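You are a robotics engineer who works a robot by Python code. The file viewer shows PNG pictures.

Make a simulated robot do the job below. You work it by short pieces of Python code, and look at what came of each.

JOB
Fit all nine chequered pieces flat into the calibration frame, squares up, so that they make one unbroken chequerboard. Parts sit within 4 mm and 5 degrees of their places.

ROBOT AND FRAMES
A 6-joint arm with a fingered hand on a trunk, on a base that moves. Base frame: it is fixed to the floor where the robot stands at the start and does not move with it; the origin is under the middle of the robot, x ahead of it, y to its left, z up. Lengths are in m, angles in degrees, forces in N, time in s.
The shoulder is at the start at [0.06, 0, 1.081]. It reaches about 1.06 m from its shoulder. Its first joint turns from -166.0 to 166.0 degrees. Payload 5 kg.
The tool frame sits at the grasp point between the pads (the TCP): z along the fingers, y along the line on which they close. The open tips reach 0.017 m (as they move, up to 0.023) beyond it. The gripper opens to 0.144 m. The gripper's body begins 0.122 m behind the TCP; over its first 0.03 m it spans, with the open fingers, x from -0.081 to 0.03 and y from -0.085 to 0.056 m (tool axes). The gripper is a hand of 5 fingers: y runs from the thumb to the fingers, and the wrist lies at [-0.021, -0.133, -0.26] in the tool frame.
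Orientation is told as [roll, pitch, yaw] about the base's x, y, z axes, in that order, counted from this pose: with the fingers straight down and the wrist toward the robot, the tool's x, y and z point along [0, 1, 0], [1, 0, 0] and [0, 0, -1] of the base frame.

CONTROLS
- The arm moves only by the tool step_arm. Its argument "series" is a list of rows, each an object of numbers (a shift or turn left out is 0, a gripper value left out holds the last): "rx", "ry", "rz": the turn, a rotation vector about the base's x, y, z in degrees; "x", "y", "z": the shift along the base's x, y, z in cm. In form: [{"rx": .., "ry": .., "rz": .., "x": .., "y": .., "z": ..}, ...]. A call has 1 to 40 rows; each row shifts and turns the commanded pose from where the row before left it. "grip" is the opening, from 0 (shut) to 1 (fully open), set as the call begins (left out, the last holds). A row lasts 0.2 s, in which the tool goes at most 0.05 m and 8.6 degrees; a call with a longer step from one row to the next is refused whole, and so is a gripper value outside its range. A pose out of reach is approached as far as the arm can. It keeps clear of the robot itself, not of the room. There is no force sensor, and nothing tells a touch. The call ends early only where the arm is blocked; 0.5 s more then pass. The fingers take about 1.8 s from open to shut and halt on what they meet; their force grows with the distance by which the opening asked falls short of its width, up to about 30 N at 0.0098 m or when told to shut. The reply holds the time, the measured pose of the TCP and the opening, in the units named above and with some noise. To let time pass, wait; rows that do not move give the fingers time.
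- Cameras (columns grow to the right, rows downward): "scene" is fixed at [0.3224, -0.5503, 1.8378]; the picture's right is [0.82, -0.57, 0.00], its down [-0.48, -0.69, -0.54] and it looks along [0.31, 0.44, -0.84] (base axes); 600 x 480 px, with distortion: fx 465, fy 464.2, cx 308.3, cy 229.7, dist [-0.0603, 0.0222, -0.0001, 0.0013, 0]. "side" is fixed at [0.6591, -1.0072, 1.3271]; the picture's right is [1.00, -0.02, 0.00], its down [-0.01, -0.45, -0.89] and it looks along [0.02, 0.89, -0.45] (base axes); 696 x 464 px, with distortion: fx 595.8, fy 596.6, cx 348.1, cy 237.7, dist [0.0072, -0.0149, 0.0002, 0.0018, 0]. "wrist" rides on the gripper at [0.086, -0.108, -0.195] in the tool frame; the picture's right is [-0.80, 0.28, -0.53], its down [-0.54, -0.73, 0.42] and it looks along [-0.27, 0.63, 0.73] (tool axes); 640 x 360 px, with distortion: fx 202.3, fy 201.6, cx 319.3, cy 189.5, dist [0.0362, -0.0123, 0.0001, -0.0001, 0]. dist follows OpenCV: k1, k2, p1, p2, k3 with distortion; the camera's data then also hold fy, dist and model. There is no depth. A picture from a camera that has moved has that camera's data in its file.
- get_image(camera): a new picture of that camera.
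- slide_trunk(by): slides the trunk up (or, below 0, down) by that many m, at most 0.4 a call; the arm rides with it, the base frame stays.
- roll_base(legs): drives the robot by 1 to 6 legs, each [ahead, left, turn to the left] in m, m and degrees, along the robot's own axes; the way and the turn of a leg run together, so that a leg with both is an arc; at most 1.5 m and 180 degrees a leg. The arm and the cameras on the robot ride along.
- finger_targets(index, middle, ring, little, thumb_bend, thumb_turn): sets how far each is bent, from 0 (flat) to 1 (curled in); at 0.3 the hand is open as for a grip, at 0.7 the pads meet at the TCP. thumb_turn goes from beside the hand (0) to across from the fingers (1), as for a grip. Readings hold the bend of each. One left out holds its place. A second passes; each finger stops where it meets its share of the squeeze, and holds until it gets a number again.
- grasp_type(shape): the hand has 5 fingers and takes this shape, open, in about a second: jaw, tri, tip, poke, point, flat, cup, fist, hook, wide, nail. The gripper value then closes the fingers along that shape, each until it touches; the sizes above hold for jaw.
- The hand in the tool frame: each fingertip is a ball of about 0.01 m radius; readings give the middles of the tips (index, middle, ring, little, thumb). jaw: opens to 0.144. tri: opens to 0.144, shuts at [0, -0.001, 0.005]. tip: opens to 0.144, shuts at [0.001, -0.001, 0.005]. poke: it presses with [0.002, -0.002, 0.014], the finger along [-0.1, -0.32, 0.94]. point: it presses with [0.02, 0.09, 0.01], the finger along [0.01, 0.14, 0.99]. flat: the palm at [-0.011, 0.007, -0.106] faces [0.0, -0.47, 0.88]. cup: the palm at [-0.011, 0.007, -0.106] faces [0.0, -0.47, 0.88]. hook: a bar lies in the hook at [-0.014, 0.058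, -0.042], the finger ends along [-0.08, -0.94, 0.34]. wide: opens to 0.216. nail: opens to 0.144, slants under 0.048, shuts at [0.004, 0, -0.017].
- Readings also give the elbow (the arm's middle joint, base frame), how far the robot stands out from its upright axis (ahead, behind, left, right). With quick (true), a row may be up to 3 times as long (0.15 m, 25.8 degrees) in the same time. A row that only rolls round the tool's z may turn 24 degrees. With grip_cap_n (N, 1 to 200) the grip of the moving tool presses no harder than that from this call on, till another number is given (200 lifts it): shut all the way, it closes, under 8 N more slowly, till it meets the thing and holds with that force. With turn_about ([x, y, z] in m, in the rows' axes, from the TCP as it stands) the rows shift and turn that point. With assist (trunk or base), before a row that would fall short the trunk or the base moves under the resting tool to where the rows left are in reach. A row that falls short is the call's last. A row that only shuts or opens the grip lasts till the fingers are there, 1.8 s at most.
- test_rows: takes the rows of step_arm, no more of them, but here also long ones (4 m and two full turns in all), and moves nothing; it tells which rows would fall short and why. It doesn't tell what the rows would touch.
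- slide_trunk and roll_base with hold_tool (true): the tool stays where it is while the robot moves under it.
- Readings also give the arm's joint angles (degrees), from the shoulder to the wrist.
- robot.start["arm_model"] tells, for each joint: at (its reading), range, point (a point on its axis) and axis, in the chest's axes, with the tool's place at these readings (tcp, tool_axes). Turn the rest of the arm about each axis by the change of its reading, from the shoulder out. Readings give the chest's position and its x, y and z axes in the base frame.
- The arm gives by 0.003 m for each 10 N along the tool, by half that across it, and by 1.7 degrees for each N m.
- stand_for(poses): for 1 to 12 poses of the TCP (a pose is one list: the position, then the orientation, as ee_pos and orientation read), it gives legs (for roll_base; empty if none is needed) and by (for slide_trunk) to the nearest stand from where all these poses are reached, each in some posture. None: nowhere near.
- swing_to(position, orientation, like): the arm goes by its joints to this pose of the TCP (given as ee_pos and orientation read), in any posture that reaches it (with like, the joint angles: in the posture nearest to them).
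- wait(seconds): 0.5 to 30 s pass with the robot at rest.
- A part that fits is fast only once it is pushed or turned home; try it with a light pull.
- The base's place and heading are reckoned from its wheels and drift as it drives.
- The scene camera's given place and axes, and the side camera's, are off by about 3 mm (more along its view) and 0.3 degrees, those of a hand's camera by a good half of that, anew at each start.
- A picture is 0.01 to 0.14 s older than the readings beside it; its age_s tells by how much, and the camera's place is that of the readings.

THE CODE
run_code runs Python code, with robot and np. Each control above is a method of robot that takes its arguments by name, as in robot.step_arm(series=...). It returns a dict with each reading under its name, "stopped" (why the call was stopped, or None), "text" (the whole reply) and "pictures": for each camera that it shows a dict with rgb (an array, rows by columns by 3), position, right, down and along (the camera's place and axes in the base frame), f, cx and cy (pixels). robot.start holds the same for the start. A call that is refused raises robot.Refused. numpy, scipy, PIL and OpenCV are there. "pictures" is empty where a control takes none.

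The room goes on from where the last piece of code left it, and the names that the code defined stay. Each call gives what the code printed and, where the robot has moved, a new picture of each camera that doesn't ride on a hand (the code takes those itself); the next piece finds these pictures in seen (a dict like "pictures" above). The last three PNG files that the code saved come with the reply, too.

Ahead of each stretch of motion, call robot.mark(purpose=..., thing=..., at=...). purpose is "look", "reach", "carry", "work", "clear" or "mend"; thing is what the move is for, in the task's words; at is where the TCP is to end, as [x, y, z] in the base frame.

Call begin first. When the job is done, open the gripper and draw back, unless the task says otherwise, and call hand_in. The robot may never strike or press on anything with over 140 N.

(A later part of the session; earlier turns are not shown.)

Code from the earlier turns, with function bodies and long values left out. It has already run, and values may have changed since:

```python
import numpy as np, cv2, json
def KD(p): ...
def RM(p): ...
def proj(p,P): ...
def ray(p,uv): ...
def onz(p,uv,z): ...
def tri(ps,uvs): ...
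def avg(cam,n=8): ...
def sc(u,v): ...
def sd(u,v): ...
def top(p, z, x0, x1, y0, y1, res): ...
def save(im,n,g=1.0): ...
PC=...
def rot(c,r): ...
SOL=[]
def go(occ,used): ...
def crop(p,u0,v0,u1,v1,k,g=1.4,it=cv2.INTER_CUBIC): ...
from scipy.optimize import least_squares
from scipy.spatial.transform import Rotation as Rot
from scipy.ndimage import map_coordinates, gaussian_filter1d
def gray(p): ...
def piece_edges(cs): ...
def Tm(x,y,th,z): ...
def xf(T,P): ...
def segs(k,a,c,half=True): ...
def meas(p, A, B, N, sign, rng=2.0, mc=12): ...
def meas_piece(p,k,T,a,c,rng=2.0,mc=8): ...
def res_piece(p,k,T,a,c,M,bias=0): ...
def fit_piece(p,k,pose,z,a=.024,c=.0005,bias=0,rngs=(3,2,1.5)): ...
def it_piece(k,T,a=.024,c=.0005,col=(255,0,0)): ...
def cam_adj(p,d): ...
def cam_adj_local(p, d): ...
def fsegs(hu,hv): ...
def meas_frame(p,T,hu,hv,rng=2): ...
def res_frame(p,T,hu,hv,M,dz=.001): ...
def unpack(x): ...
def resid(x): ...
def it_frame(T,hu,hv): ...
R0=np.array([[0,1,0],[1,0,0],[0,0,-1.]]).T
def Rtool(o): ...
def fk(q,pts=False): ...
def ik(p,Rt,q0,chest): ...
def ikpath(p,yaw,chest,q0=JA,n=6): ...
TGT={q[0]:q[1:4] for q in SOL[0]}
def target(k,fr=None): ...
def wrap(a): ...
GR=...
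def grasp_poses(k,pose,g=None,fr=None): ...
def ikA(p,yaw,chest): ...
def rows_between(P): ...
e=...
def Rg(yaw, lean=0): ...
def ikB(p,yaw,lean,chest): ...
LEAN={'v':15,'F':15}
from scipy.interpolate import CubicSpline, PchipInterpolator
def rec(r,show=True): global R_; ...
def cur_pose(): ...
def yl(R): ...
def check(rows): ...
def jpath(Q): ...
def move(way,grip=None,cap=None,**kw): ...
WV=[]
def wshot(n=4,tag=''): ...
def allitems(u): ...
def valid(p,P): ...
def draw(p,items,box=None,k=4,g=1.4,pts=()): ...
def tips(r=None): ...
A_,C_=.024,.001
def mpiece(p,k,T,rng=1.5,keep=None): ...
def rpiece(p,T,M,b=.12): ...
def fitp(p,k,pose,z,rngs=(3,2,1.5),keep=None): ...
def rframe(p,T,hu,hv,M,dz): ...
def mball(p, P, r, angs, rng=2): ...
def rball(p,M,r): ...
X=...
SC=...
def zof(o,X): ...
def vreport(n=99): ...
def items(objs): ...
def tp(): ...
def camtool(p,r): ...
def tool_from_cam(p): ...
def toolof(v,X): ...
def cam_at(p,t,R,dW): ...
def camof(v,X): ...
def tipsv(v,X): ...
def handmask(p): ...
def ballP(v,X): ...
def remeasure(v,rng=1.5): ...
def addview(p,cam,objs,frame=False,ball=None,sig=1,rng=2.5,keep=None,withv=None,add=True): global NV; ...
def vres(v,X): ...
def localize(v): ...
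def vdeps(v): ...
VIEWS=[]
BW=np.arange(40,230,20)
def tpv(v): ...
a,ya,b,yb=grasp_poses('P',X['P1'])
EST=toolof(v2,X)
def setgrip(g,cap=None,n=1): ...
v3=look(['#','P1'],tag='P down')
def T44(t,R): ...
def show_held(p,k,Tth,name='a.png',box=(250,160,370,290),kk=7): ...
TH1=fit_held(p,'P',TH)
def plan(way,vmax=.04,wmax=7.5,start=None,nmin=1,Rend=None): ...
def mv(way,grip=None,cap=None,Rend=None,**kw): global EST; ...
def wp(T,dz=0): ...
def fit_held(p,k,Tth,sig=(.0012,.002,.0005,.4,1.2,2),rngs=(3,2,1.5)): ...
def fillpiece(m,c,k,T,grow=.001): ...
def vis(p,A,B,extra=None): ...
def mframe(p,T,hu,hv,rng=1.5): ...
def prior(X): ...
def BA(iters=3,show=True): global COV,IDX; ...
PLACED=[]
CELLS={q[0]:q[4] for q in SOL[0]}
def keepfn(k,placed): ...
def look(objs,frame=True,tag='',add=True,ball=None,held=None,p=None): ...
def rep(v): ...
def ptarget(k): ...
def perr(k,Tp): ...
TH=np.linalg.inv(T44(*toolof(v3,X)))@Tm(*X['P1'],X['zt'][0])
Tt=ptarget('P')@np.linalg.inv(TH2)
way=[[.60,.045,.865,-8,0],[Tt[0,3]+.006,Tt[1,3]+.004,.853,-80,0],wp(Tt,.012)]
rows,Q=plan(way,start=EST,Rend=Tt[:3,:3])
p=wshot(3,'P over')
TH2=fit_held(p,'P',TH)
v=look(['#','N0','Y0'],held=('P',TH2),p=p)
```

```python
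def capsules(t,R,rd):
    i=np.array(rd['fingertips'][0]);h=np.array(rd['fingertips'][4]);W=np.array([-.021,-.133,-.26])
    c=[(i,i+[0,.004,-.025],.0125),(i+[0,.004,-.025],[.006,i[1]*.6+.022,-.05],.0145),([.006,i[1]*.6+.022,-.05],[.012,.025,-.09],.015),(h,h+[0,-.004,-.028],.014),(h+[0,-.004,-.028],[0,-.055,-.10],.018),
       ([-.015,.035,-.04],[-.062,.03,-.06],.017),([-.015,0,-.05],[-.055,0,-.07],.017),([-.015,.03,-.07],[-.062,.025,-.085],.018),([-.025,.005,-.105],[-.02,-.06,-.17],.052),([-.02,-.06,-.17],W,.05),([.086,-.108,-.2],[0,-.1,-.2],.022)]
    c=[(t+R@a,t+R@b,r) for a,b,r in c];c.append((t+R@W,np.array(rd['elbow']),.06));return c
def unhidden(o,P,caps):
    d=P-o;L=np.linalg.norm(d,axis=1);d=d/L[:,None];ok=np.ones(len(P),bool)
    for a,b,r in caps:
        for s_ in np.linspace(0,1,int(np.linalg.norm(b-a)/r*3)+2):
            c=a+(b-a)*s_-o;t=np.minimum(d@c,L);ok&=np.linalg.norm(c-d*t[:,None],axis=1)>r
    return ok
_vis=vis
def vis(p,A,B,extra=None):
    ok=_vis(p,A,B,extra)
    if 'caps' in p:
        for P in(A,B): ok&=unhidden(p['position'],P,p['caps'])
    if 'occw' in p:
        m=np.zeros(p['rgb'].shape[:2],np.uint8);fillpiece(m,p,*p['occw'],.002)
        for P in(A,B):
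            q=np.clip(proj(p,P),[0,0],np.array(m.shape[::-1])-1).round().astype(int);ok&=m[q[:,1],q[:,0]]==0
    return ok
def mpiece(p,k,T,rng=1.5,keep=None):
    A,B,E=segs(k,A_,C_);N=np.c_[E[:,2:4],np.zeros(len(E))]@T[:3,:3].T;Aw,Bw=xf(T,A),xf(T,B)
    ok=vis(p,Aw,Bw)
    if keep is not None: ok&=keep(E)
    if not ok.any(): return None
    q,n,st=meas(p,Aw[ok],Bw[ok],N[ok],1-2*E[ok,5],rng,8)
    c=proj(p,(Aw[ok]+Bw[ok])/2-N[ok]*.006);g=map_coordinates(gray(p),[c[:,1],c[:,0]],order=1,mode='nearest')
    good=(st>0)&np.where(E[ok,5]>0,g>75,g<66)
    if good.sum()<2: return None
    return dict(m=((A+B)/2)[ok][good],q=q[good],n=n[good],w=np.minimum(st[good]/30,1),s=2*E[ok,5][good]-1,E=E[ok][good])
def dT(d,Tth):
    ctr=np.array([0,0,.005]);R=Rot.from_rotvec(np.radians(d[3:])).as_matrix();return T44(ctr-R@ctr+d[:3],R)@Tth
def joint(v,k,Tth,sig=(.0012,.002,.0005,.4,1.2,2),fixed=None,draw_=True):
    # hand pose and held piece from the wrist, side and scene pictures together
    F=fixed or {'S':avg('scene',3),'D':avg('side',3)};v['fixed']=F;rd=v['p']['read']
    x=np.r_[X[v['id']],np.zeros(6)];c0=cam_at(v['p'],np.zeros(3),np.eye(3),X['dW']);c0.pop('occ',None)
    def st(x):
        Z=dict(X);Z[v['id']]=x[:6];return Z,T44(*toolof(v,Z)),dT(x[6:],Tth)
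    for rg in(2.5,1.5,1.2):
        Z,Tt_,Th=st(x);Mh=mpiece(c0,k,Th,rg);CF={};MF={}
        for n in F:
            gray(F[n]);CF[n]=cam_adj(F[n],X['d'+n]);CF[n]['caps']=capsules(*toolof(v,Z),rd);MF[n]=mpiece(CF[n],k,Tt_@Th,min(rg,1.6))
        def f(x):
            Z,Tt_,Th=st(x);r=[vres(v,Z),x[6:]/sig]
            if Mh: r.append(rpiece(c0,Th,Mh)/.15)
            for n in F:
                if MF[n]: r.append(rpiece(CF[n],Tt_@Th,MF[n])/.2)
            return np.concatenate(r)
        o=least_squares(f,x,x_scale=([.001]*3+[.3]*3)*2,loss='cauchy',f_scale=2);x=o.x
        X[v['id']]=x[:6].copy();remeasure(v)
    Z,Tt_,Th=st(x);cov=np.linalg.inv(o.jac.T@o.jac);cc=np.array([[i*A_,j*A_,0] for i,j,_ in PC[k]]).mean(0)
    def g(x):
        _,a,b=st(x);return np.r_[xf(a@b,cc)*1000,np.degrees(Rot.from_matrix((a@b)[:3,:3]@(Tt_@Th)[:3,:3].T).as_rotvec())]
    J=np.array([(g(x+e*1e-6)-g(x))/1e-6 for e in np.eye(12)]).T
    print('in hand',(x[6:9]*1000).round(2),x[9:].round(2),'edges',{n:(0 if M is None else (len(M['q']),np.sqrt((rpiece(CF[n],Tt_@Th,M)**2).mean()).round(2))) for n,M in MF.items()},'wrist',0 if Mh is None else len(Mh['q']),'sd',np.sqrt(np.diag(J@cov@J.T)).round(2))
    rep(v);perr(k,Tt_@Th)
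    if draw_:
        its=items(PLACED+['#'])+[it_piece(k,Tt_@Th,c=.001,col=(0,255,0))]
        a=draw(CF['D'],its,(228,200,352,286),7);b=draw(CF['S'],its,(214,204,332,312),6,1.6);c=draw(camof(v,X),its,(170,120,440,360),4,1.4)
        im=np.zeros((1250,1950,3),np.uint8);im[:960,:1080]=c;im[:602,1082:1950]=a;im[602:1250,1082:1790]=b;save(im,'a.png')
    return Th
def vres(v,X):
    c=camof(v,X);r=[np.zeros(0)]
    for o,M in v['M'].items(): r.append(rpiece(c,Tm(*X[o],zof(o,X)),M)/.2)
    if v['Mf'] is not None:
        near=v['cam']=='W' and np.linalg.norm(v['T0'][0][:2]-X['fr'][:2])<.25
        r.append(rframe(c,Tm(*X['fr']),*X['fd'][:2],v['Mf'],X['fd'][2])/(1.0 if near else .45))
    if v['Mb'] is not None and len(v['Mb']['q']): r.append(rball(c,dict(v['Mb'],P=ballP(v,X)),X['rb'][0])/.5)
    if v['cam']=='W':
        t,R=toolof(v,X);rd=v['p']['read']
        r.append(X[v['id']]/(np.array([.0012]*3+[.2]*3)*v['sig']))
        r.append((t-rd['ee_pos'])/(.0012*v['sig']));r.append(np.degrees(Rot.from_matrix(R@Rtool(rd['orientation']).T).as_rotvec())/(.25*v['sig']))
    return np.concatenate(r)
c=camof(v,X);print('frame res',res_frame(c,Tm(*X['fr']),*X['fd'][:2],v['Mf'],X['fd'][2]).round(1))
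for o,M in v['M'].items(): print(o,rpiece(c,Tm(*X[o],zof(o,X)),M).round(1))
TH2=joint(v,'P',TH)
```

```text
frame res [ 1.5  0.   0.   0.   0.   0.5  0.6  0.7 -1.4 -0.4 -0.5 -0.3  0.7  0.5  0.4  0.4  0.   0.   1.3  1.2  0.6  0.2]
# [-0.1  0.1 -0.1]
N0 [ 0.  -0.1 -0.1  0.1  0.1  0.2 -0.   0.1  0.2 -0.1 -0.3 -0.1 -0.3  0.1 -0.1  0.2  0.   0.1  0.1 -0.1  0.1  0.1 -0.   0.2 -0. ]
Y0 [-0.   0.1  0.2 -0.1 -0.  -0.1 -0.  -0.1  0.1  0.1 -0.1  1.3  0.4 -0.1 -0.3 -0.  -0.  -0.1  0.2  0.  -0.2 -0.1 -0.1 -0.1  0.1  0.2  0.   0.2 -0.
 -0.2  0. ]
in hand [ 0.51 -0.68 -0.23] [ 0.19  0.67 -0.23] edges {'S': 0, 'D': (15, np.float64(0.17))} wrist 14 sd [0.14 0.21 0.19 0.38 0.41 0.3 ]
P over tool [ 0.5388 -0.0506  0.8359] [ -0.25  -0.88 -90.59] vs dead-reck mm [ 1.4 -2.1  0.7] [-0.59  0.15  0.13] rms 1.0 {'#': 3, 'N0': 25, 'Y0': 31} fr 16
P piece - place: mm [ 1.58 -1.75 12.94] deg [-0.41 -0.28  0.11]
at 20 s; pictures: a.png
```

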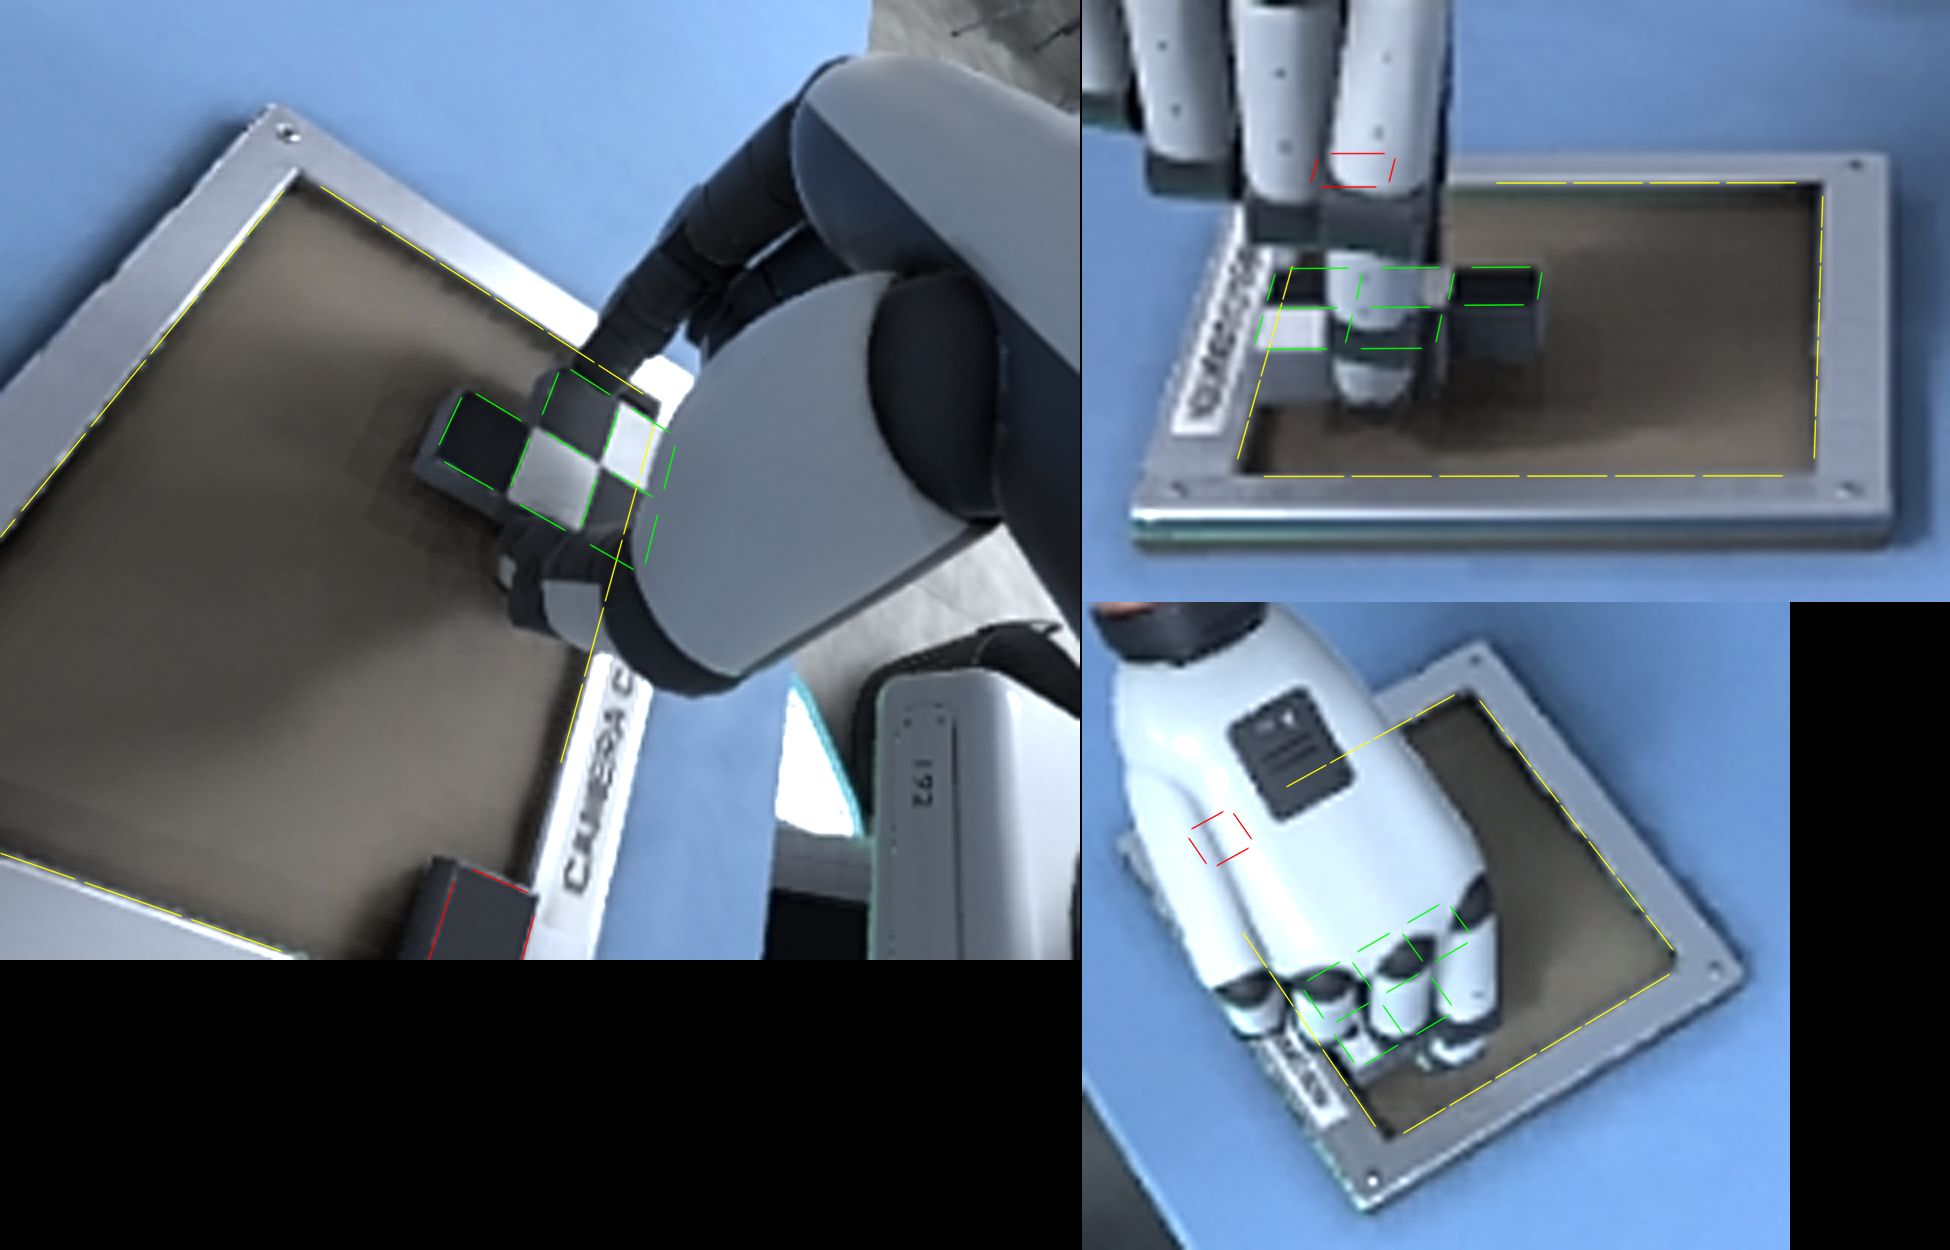

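```python
EST=toolof(v,X)
Tt=ptarget('P')@np.linalg.inv(TH2)
r=mv([wp(Tt,.0085),wp(Tt,.001)],Rend=Tt[:3,:3],vmax=.004)
p=wshot(3,'P low');v=look(['#','N0','Y0'],held=('P',TH2),p=p)
TH3=joint(v,'P',TH2,sig=(.0005,.0005,.0005,.4,.8,.5))
```

```text
t 21.3 pos [0.5356, -0.047, 0.8243] ori [-0.3, -0.3, -91.0] w 0.0438 tips [0.0003, 0.031, 0.0062] [-0.0002, -0.0325, 0.0042] q [-12.9, 0.0, 0.0, 126.2, -62.4, 82.4, 99.4] chest [0.0745, 0.0002, 0.9409] stop None
P low tool [ 0.5374 -0.0483  0.8239] [ -0.36  -0.37 -91.04] vs dead-reck mm [ 0.1  0.7 -0. ] [ 0.11 -0.18 -0.35] rms 1.25 {'#': 4, 'N0': 24, 'Y0': 31} fr 15
in hand [-0.   -0.14 -0.17] [0.06 0.18 0.22] edges {'S': 0, 'D': (15, np.float64(0.15))} wrist 12 sd [0.15 0.2  0.2  0.36 0.39 0.28]
P low tool [ 0.5372 -0.0482  0.824 ] [ -0.35  -0.36 -91.01] vs dead-reck mm [-0.1  0.7  0.1] [ 0.11 -0.19 -0.32] rms 1.27 {'#': 4, 'N0': 24, 'Y0': 31} fr 15
P piece - place: mm [-0.05  0.86  1.23] deg [ 0.17 -0.37 -0.54]
at 21 s; pictures: scene, side, a.png
```

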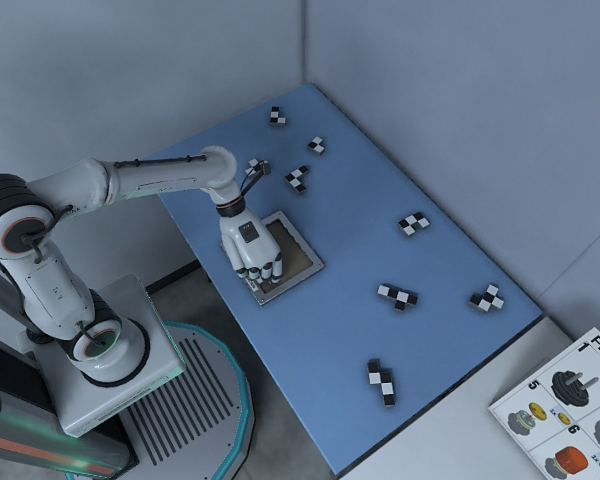

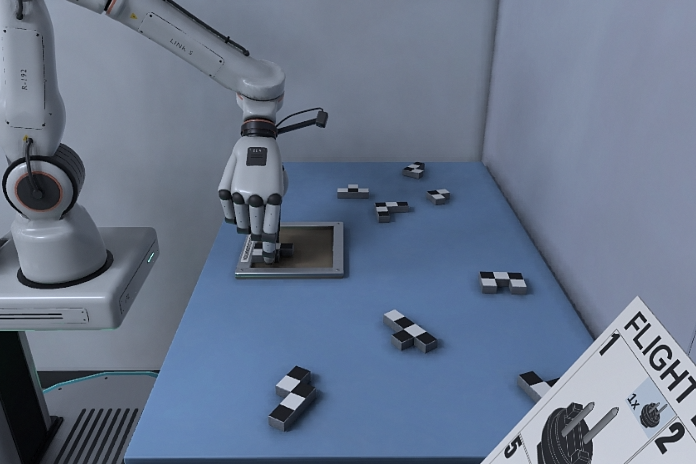

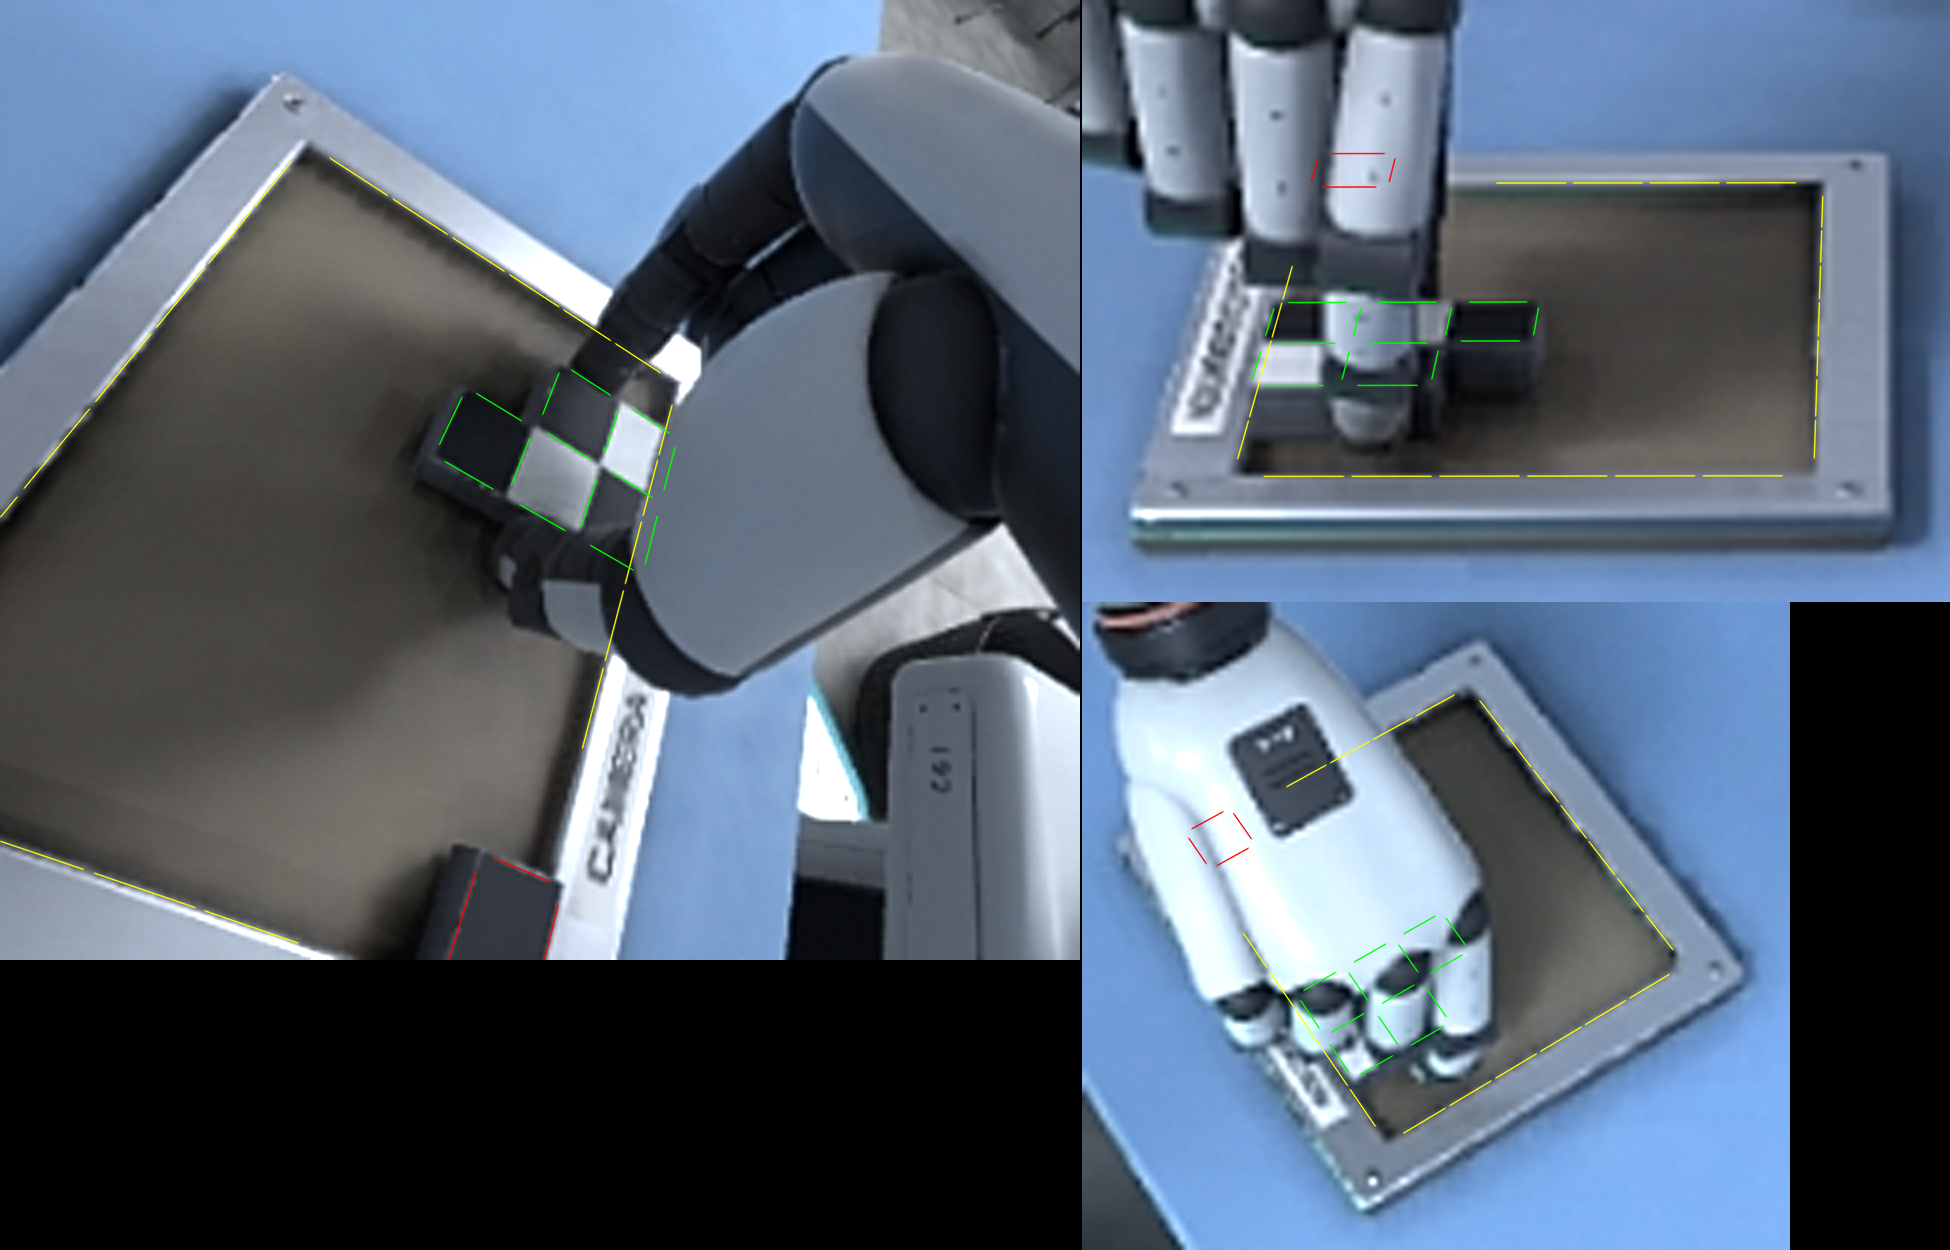

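```python
EST=toolof(v,X)
Tp=T44(*EST)@TH3;Tg=ptarget('P');dyaw=-np.degrees(Rot.from_matrix(Tp[:3,:3]@Tg[:3,:3].T).as_rotvec())[2]
Rn=Rot.from_euler('z',dyaw*.8,degrees=True).as_matrix()@EST[1]
def cen(k): return np.array([[i*A_,j*A_,0] for i,j,_ in PC[k]]).mean(0)
tn=xf(Tg,cen('P'))-Rn@xf(TH3,cen('P'))
r=mv([wp(T44(tn,Rn),-.0001)],Rend=Rn,nmin=2)
p=wshot(3,'P set');v=look(['#','N0','Y0'],held=('P',TH3),p=p)
TH4=joint(v,'P',TH3,sig=(.0005,.0005,.0005,.4,.8,.5),draw_=False)
```

```text
t 21.9 pos [0.5354, -0.0469, 0.8232] ori [-0.3, -0.3, -90.7] w 0.0438 tips [0.0003, 0.031, 0.0062] [-0.0002, -0.0325, 0.0042] q [-12.9, -0.1, 0.0, 126.5, -62.5, 81.8, 99.4] chest [0.0744, 0.0003, 0.941] stop None
P set tool [ 0.5371 -0.0486  0.8226] [ -0.32  -0.34 -90.68] vs dead-reck mm [-0.2  0.5 -0.1] [ 0.02 -0.03 -0.09] rms 1.05 {'#': 4, 'N0': 25, 'Y0': 29} fr 15
in hand [-0.03 -0.04 -0.09] [ 0.04 -0.16  0.14] edges {'S': 0, 'D': (15, np.float64(0.16))} wrist 12 sd [0.15 0.19 0.21 0.36 0.41 0.29]
P set tool [ 0.5368 -0.0485  0.8226] [ -0.3   -0.33 -90.64] vs dead-reck mm [-0.5  0.5 -0. ] [ 0.03 -0.05 -0.06] rms 1.08 {'#': 4, 'N0': 25, 'Y0': 29} fr 15
P piece - place: mm [-0.48  0.57 -0.02] deg [ 0.24 -0.25 -0.3 ]
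at 22 s; pictures: scene, side
```

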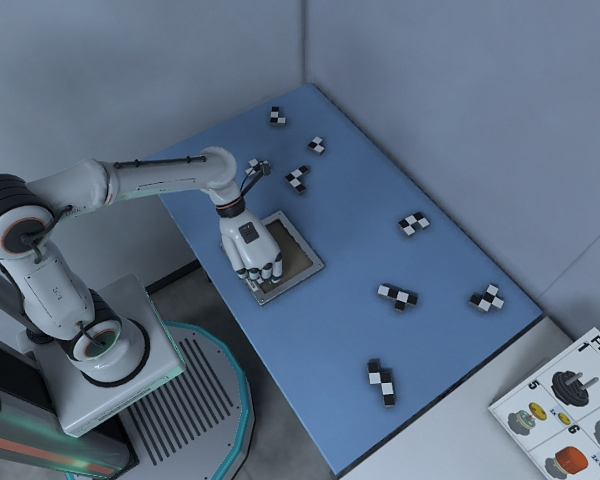

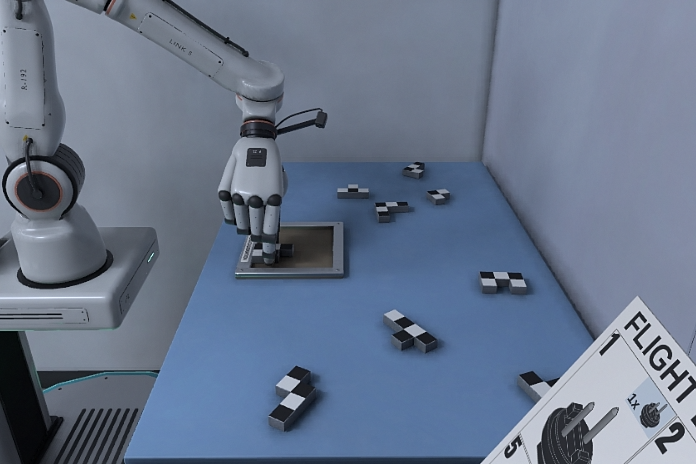

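```python
EST=toolof(v,X)
robot.mark(purpose='clear',thing='chequered piece (P shape)',at=[float(EST[0][0]),float(EST[0][1]),.85])
r=setgrip(.35)
def newplaced(k,Tp):
    X[k+'f']=np.array([Tp[0,3],Tp[1,3],target(k,X['fr'])[2]+np.degrees(Rot.from_matrix(Tp[:3,:3]@ptarget(k)[:3,:3].T).as_rotvec())[2]])
p=wshot(3,'P open');v=look(['#','N0','Y0'],held=('P',TH4),p=p)
TH5=joint(v,'P',TH4,sig=(.001,.001,.001,.6,.8,1))
```

```text
t 22.9 pos [0.5353, -0.0472, 0.823] ori [-0.3, -0.3, -90.7] w 0.0497 tips [-0.0001, 0.0334, 0.0051] [-0.0004, -0.035, 0.0042] q [-12.8, -0.1, 0.0, 126.6, -62.5, 81.8, 99.4] chest [0.0745, 0.0003, 0.9409] stop None
P open tool [ 0.5371 -0.0489  0.8222] [ -0.34  -0.34 -90.65] vs dead-reck mm [ 0.3 -0.4 -0.4] [-0.02  0.04 -0.01] rms 1.07 {'#': 4, 'N0': 27, 'Y0': 29} fr 15
in hand [-0.07 -0.34 -0.25] [0.14 0.01 0.06] edges {'S': 0, 'D': (14, np.float64(0.15))} wrist 12 sd [0.17 0.22 0.22 0.47 0.42 0.31]
P open tool [ 0.5368 -0.0488  0.8224] [ -0.34  -0.32 -90.62] vs dead-reck mm [ 0.  -0.3 -0.3] [0.   0.03 0.02] rms 1.1 {'#': 4, 'N0': 27, 'Y0': 29} fr 15
P piece - place: mm [-0.53  0.6  -0.02] deg [ 0.38 -0.23 -0.34]
at 23 s; pictures: scene, side, a.png
```

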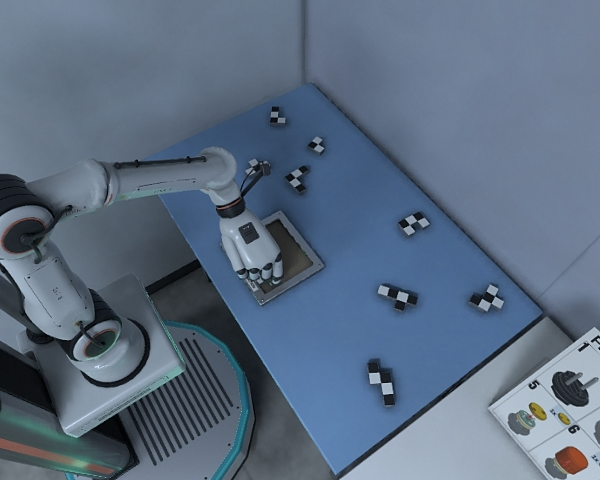

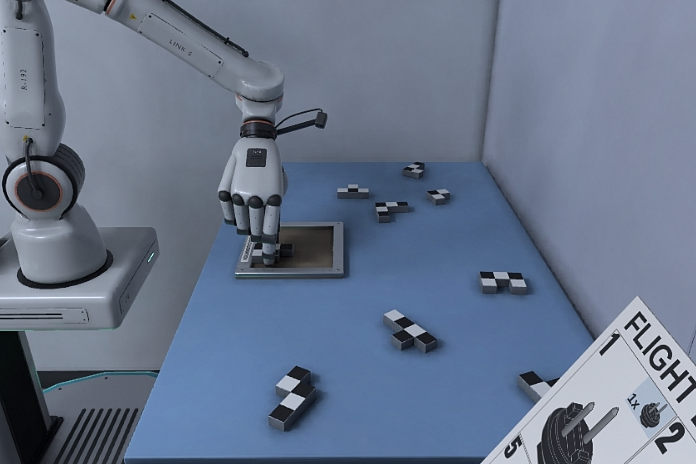

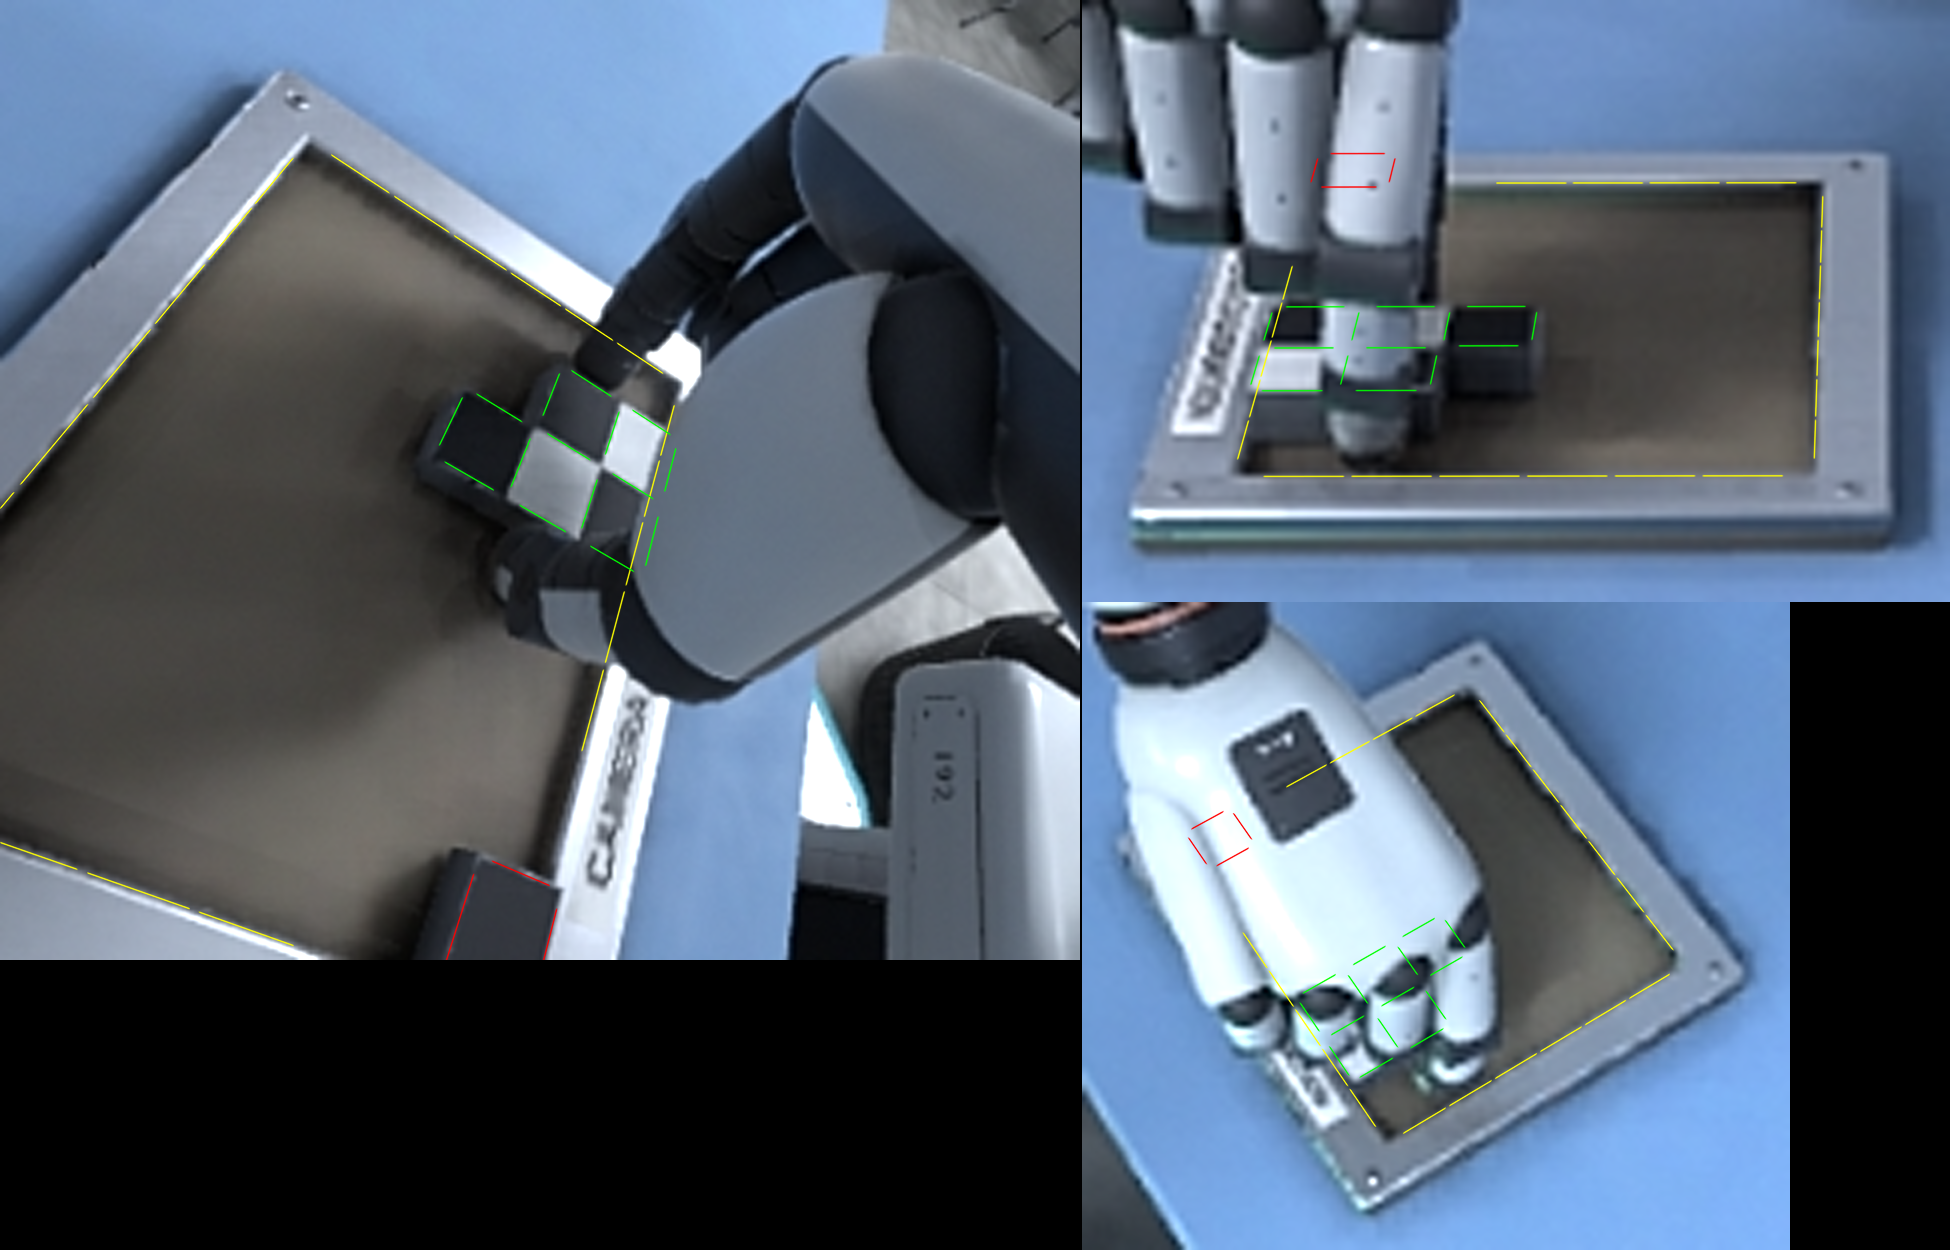

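```python
EST=toolof(v,X);newplaced('P',T44(*EST)@TH5);PLACED.append('Pf')
VIEWS.remove(v);p=v['p'];p.pop('occ');v=look(['#','N0','Y0','Pf'],p=p)
TIP={1:([.0003,.0195,.006],[0,-.021,.004]),2:([.0003,.031,.0062],[-.0002,-.0325,.0042]),3:([-.0003,.0428,.0064],[0,-.0445,.0044])}
LEAN={'v':15,'F':17};DEPTH={'v':(.0021,.003)}
def pick_T(k,pose):
    FRc=X['fr'];a,ya,b,yb=grasp_poses(k,pose,fr=FRc);ti,th=map(np.array,TIP[GR[k][1]]);hi,ht=DEPTH.get(k,(.0042,.0023))
    Ry=Rot.from_euler('y',LEAN.get(k,0),degrees=True).as_matrix();d=Ry@(ti-th)
    ph=np.arcsin((hi-ht)/np.linalg.norm(d))-np.arctan2(d[2],d[1])
    R=Rtool([0,0,ya])@Rot.from_euler('x',ph).as_matrix()@Ry
    m=(ti+th)/2+[0,.0001,0];t=np.array([*a,X['zt'][0]-(hi+ht)/2])-R@m
    return T44(t,R)
def relocate(k,o=None):
    # check in a fresh scene picture that the piece is still where it was
    o=o or k+'0';S=avg('scene',3);gray(S);c=cam_adj(S,X['dS']);c['caps']=capsules(*EST,R_)
    x,M,e=fitp(c,k,X[o],X['zt'][0]);print(k,'scene check',(x-X[o])*[1000,1000,1],0 if M is None else len(M['q']),round(e,2));return x,M,e
relocate('v')
Tk=pick_T('v',X['v0']);print(wp(Tk),[xf(Tk,t) for t in TIP[2]])
e=[*EST[0],*yl(EST[1])];h=wp(Tk,.021)
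way=[[e[0],e[1],e[2]+.024,e[3],e[4]],[e[0]+.03,e[1]+.02,.872,-88,2],[h[0]-.035,h[1]-.025,.868,h[3],h[4]],h]
rows,Q=plan(way,start=EST,Rend=Tk[:3,:3]);print(len(rows),check(rows));print(np.c_[Q,jpath(Q).round(0)])
```

```text
Traceback (most recent call last):
  File "code33", line 3, in <module>
    VIEWS.remove(v);p=v['p'];p.pop('occ');v=look(['#','N0','Y0','Pf'],p=p)
    ~~~~~~~~~~~~^^^
ValueError: The truth value of an array with more than one element is ambiguous. Use a.any() or a.all()
at 23 s; pictures: none, as the robot has not moved
```

```python
def dropview(v):
    VIEWS[:]=[u for u in VIEWS if u is not v];X.pop(v['id'],None)
p=v['p'];dropview(v);p.pop('occ');v=look(['#','N0','Y0','Pf'],p=p)
TIP={1:([.0003,.0195,.006],[0,-.021,.004]),2:([.0003,.031,.0062],[-.0002,-.0325,.0042]),3:([-.0003,.0428,.0064],[0,-.0445,.0044])}
LEAN={'v':15,'F':17};DEPTH={'v':(.0021,.003)}
def pick_T(k,pose):
    FRc=X['fr'];a,ya,b,yb=grasp_poses(k,pose,fr=FRc);ti,th=map(np.array,TIP[GR[k][1]]);hi,ht=DEPTH.get(k,(.0042,.0023))
    Ry=Rot.from_euler('y',LEAN.get(k,0),degrees=True).as_matrix();d=Ry@(ti-th)
    ph=np.arcsin((hi-ht)/np.linalg.norm(d))-np.arctan2(d[2],d[1])
    R=Rtool([0,0,ya])@Rot.from_euler('x',ph).as_matrix()@Ry
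    m=(ti+th)/2+[0,.0001,0];t=np.array([*a,X['zt'][0]-(hi+ht)/2])-R@m
    return T44(t,R)
def relocate(k,o=None):
    # check in a fresh scene picture that the piece is still where it was
    o=o or k+'0';S=avg('scene',3);gray(S);c=cam_adj(S,X['dS']);c['caps']=capsules(*EST,R_)
    x,M,e=fitp(c,k,X[o],X['zt'][0]);print(k,'scene check',(x-X[o])*[1000,1000,1],0 if M is None else len(M['q']),round(e,2));return x,M,e
relocate('v')
Tk=pick_T('v',X['v0']);print(np.round(wp(Tk),4),[xf(Tk,t) for t in TIP[2]])
e=[*EST[0],*yl(EST[1])];h=wp(Tk,.021)
way=[[e[0],e[1],e[2]+.024,e[3],e[4]],[e[0]+.03,e[1]+.02,.872,-88,2],[h[0]-.035,h[1]-.025,.868,h[3],h[4]],h]
rows,Q=plan(way,start=EST,Rend=Tk[:3,:3]);print(len(rows),check(rows));print(np.c_[Q,jpath(Q).round(0)])
```

```text
P open tool [ 0.5368 -0.0489  0.8223] [ -0.34  -0.33 -90.62] vs dead-reck mm [ 0. -0. -0.] [-0.01 -0.   -0.  ] rms 1.04 {'#': 4, 'N0': 27, 'Y0': 29, 'Pf': 12} fr 15
v scene check [-0.1152 -0.0024 -0.1303] 20 0.07
[  0.8794   0.221    0.8186 -72.0305  15.013 ] [array([0.8908, 0.1919, 0.814 ]), array([0.8702, 0.252 , 0.8131])]
14 (True, 'every row is in reach')
[[  0.5368  -0.0488   0.8374 -90.6157  -0.336  -12.      -1.     125.     -62.      84.      97.       0.    ]
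 [  0.5471  -0.0422   0.8627 -89.6718   0.517  -13.      -2.     123.     -63.      87.      94.       0.    ]
 [  0.5775  -0.0211   0.872  -87.1996   2.6826 -15.       0.     119.     -64.      86.      94.       0.    ]
 [  0.6086   0.0025   0.8719 -84.8119   4.6872 -17.       4.     115.     -64.      84.      96.       0.    ]
 [  0.6391   0.0269   0.8718 -82.4622   6.627  -19.       7.     111.     -64.      82.      97.       0.    ]
 [  0.6692   0.0518   0.8716 -80.2063   8.4676 -21.      11.     107.     -64.      81.      98.       0.    ]
 [  0.6991   0.0769   0.8714 -78.0925  10.1771 -22.      14.     102.     -65.      80.      99.       0.    ]
 [  0.7289   0.1022   0.871  -76.1716  11.7199 -23.      18.      97.     -65.      79.      99.       0.    ]
 [  0.7587   0.1274   0.8705 -74.5041  13.0515 -25.      23.      91.     -65.      79.      99.       0.    ]
 [  0.7888   0.1523   0.8698 -73.1706  14.1113 -25.      28.      85.     -65.      79.      98.       0.    ]
 [  0.8192   0.1767   0.8689 -72.2883  14.8096 -26.      33.      76.     -65.      81.      96.       0.    ]
 [  0.8502   0.2003   0.8666 -72.0305  15.013  -27.      40.      66.     -66.      85.      92.       0.    ]
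 [  0.87     0.2144   0.8493 -72.0305  15.013  -27.      46.      59.     -66.      86.      91.       0.    ]
 [  0.8794   0.221    0.8396 -72.0305  15.013  -27.      48.      56.     -66.      87.      90.       0.    ]]
at 23 s; pictures: scene, side
```

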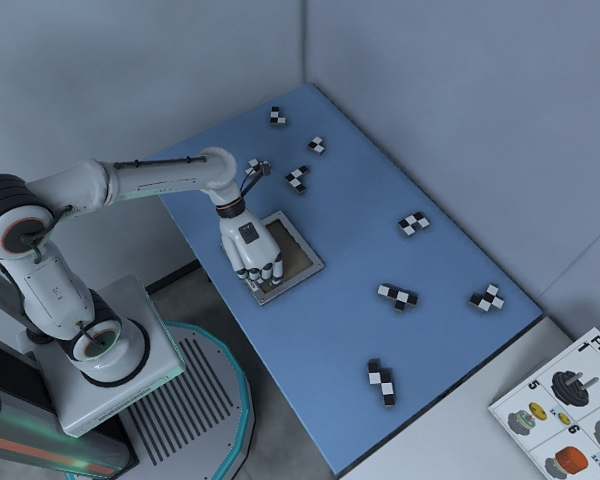

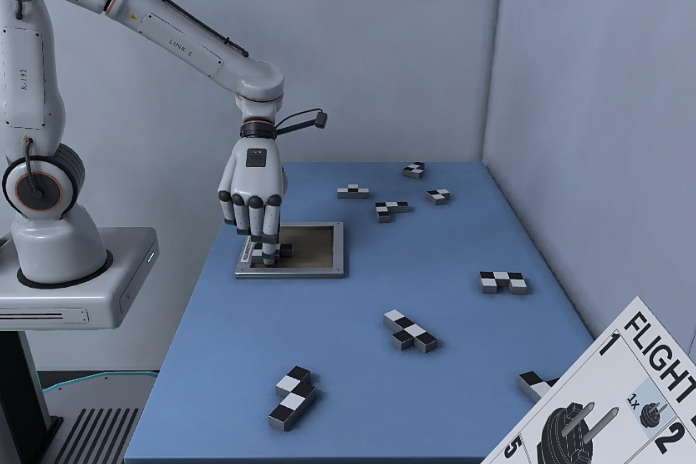

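```python
NAME={'P':'P shape','v':'small corner','L':'L shape','V':'large corner','F':'F shape','Y':'Y shape','U':'U shape','N':'N shape','T':'T shape'}
def th(k): return 'chequered piece (%s)'%NAME[k]
def at(T): return [round(float(t),4) for t in T[:3,3]]
def liftoff(k,dz=.024):
    T=T44(*EST);T[2,3]+=dz;robot.mark(purpose='clear',thing=th(k),at=at(T));return mv([wp(T)],Rend=EST[1],vmax=.02)
GOPEN={1:.23,2:.385,3:.54}
liftoff('P')
robot.mark(purpose='reach',thing=th('v'),at=at(Tk))
r=mv([[e[0]+.04,e[1]+.03,.868,-88,2],[h[0]-.035,h[1]-.025,.866,h[3],h[4]],h],Rend=Tk[:3,:3],grip=GOPEN[2])
v=look(['v0','V0','U0','Y0','F0'],frame=False,tag='v hover',ball=BW)
Sx=avg('scene',4);Dx=avg('side',4)
for p,n in((Sx,'S'),(Dx,'D')): p['caps']=capsules(*toolof(v,X),R_);addview(p,n,['Pf','#'])
BA();rep(v);print(X['v0'],X['Pf'],target('P',X['fr']))
save(draw(camof(v,X),items(['v0','V0','U0','Y0','F0']),(150,60,470,360),4,1.4,tpv(v)),'a.png')
save(draw(cam_adj(Sx,X['dS']),items(['Pf','#']),(214,204,332,312),8,1.6),'b.png')
```

```text
t 24.1 pos [0.5374, -0.0484, 0.846] ori [-0.3, -0.3, -90.7] w 0.0513 tips [0.0, 0.0352, 0.0056] [0.0, -0.0366, 0.0041] q [-12.8, -2.1, 0.0, 125.0, -63.0, 85.2, 95.7] chest [0.0745, 0.0003, 0.9409] stop None
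t 27.9 pos [0.8793, 0.2231, 0.8386] ori [14.8, -2.5, -72.0] w 0.056 tips [0.0006, 0.0379, 0.0054] [0.0, -0.039, 0.004] q [-28.2, 48.7, 0.0, 55.7, -69.2, 88.4, 90.8] chest [0.0765, 0.0008, 0.9401] stop None
v hover tool [0.8805 0.2221 0.8385] [ 14.74  -2.52 -72.09] vs dead-reck mm [ 1.2  1.1 -1.1] [-0.15  0.22 -0.07] rms 0.71 {'v0': 17, 'V0': 4, 'U0': 29, 'Y0': 23, 'F0': 29} fr 0
cost 444.9
dW [ 0.0008 -0.0004 -0.0017 -0.0845  0.0895  0.0717] +- [0.0004 0.0004 0.0005 0.0672 0.0638 0.0694]
zt [0.8163] +- [0.0006]
zb [0.8214] +- [0.0006]
fr [  0.5758  -0.0125 -90.6331   0.8115] +- [0.0003 0.0003 0.1058 0.0007]
fd [0.0852 0.0728 0.001 ] +- [0.0002 0.0002 0.0005]
v hover tool [0.8794 0.222  0.8383] [ 14.76  -2.48 -72.09] vs dead-reck mm [ 0.   1.  -1.3] [-0.12  0.22 -0.07] rms 0.65 {'v0': 17, 'V0': 4, 'U0': 29, 'Y0': 23, 'F0': 29} fr 0
[  0.8726   0.2321 -72.1559] [ 0.5632 -0.0358 89.2364] [ 0.5635 -0.0363 89.3669]
at 28 s; pictures: scene, side, a.png, b.png
```

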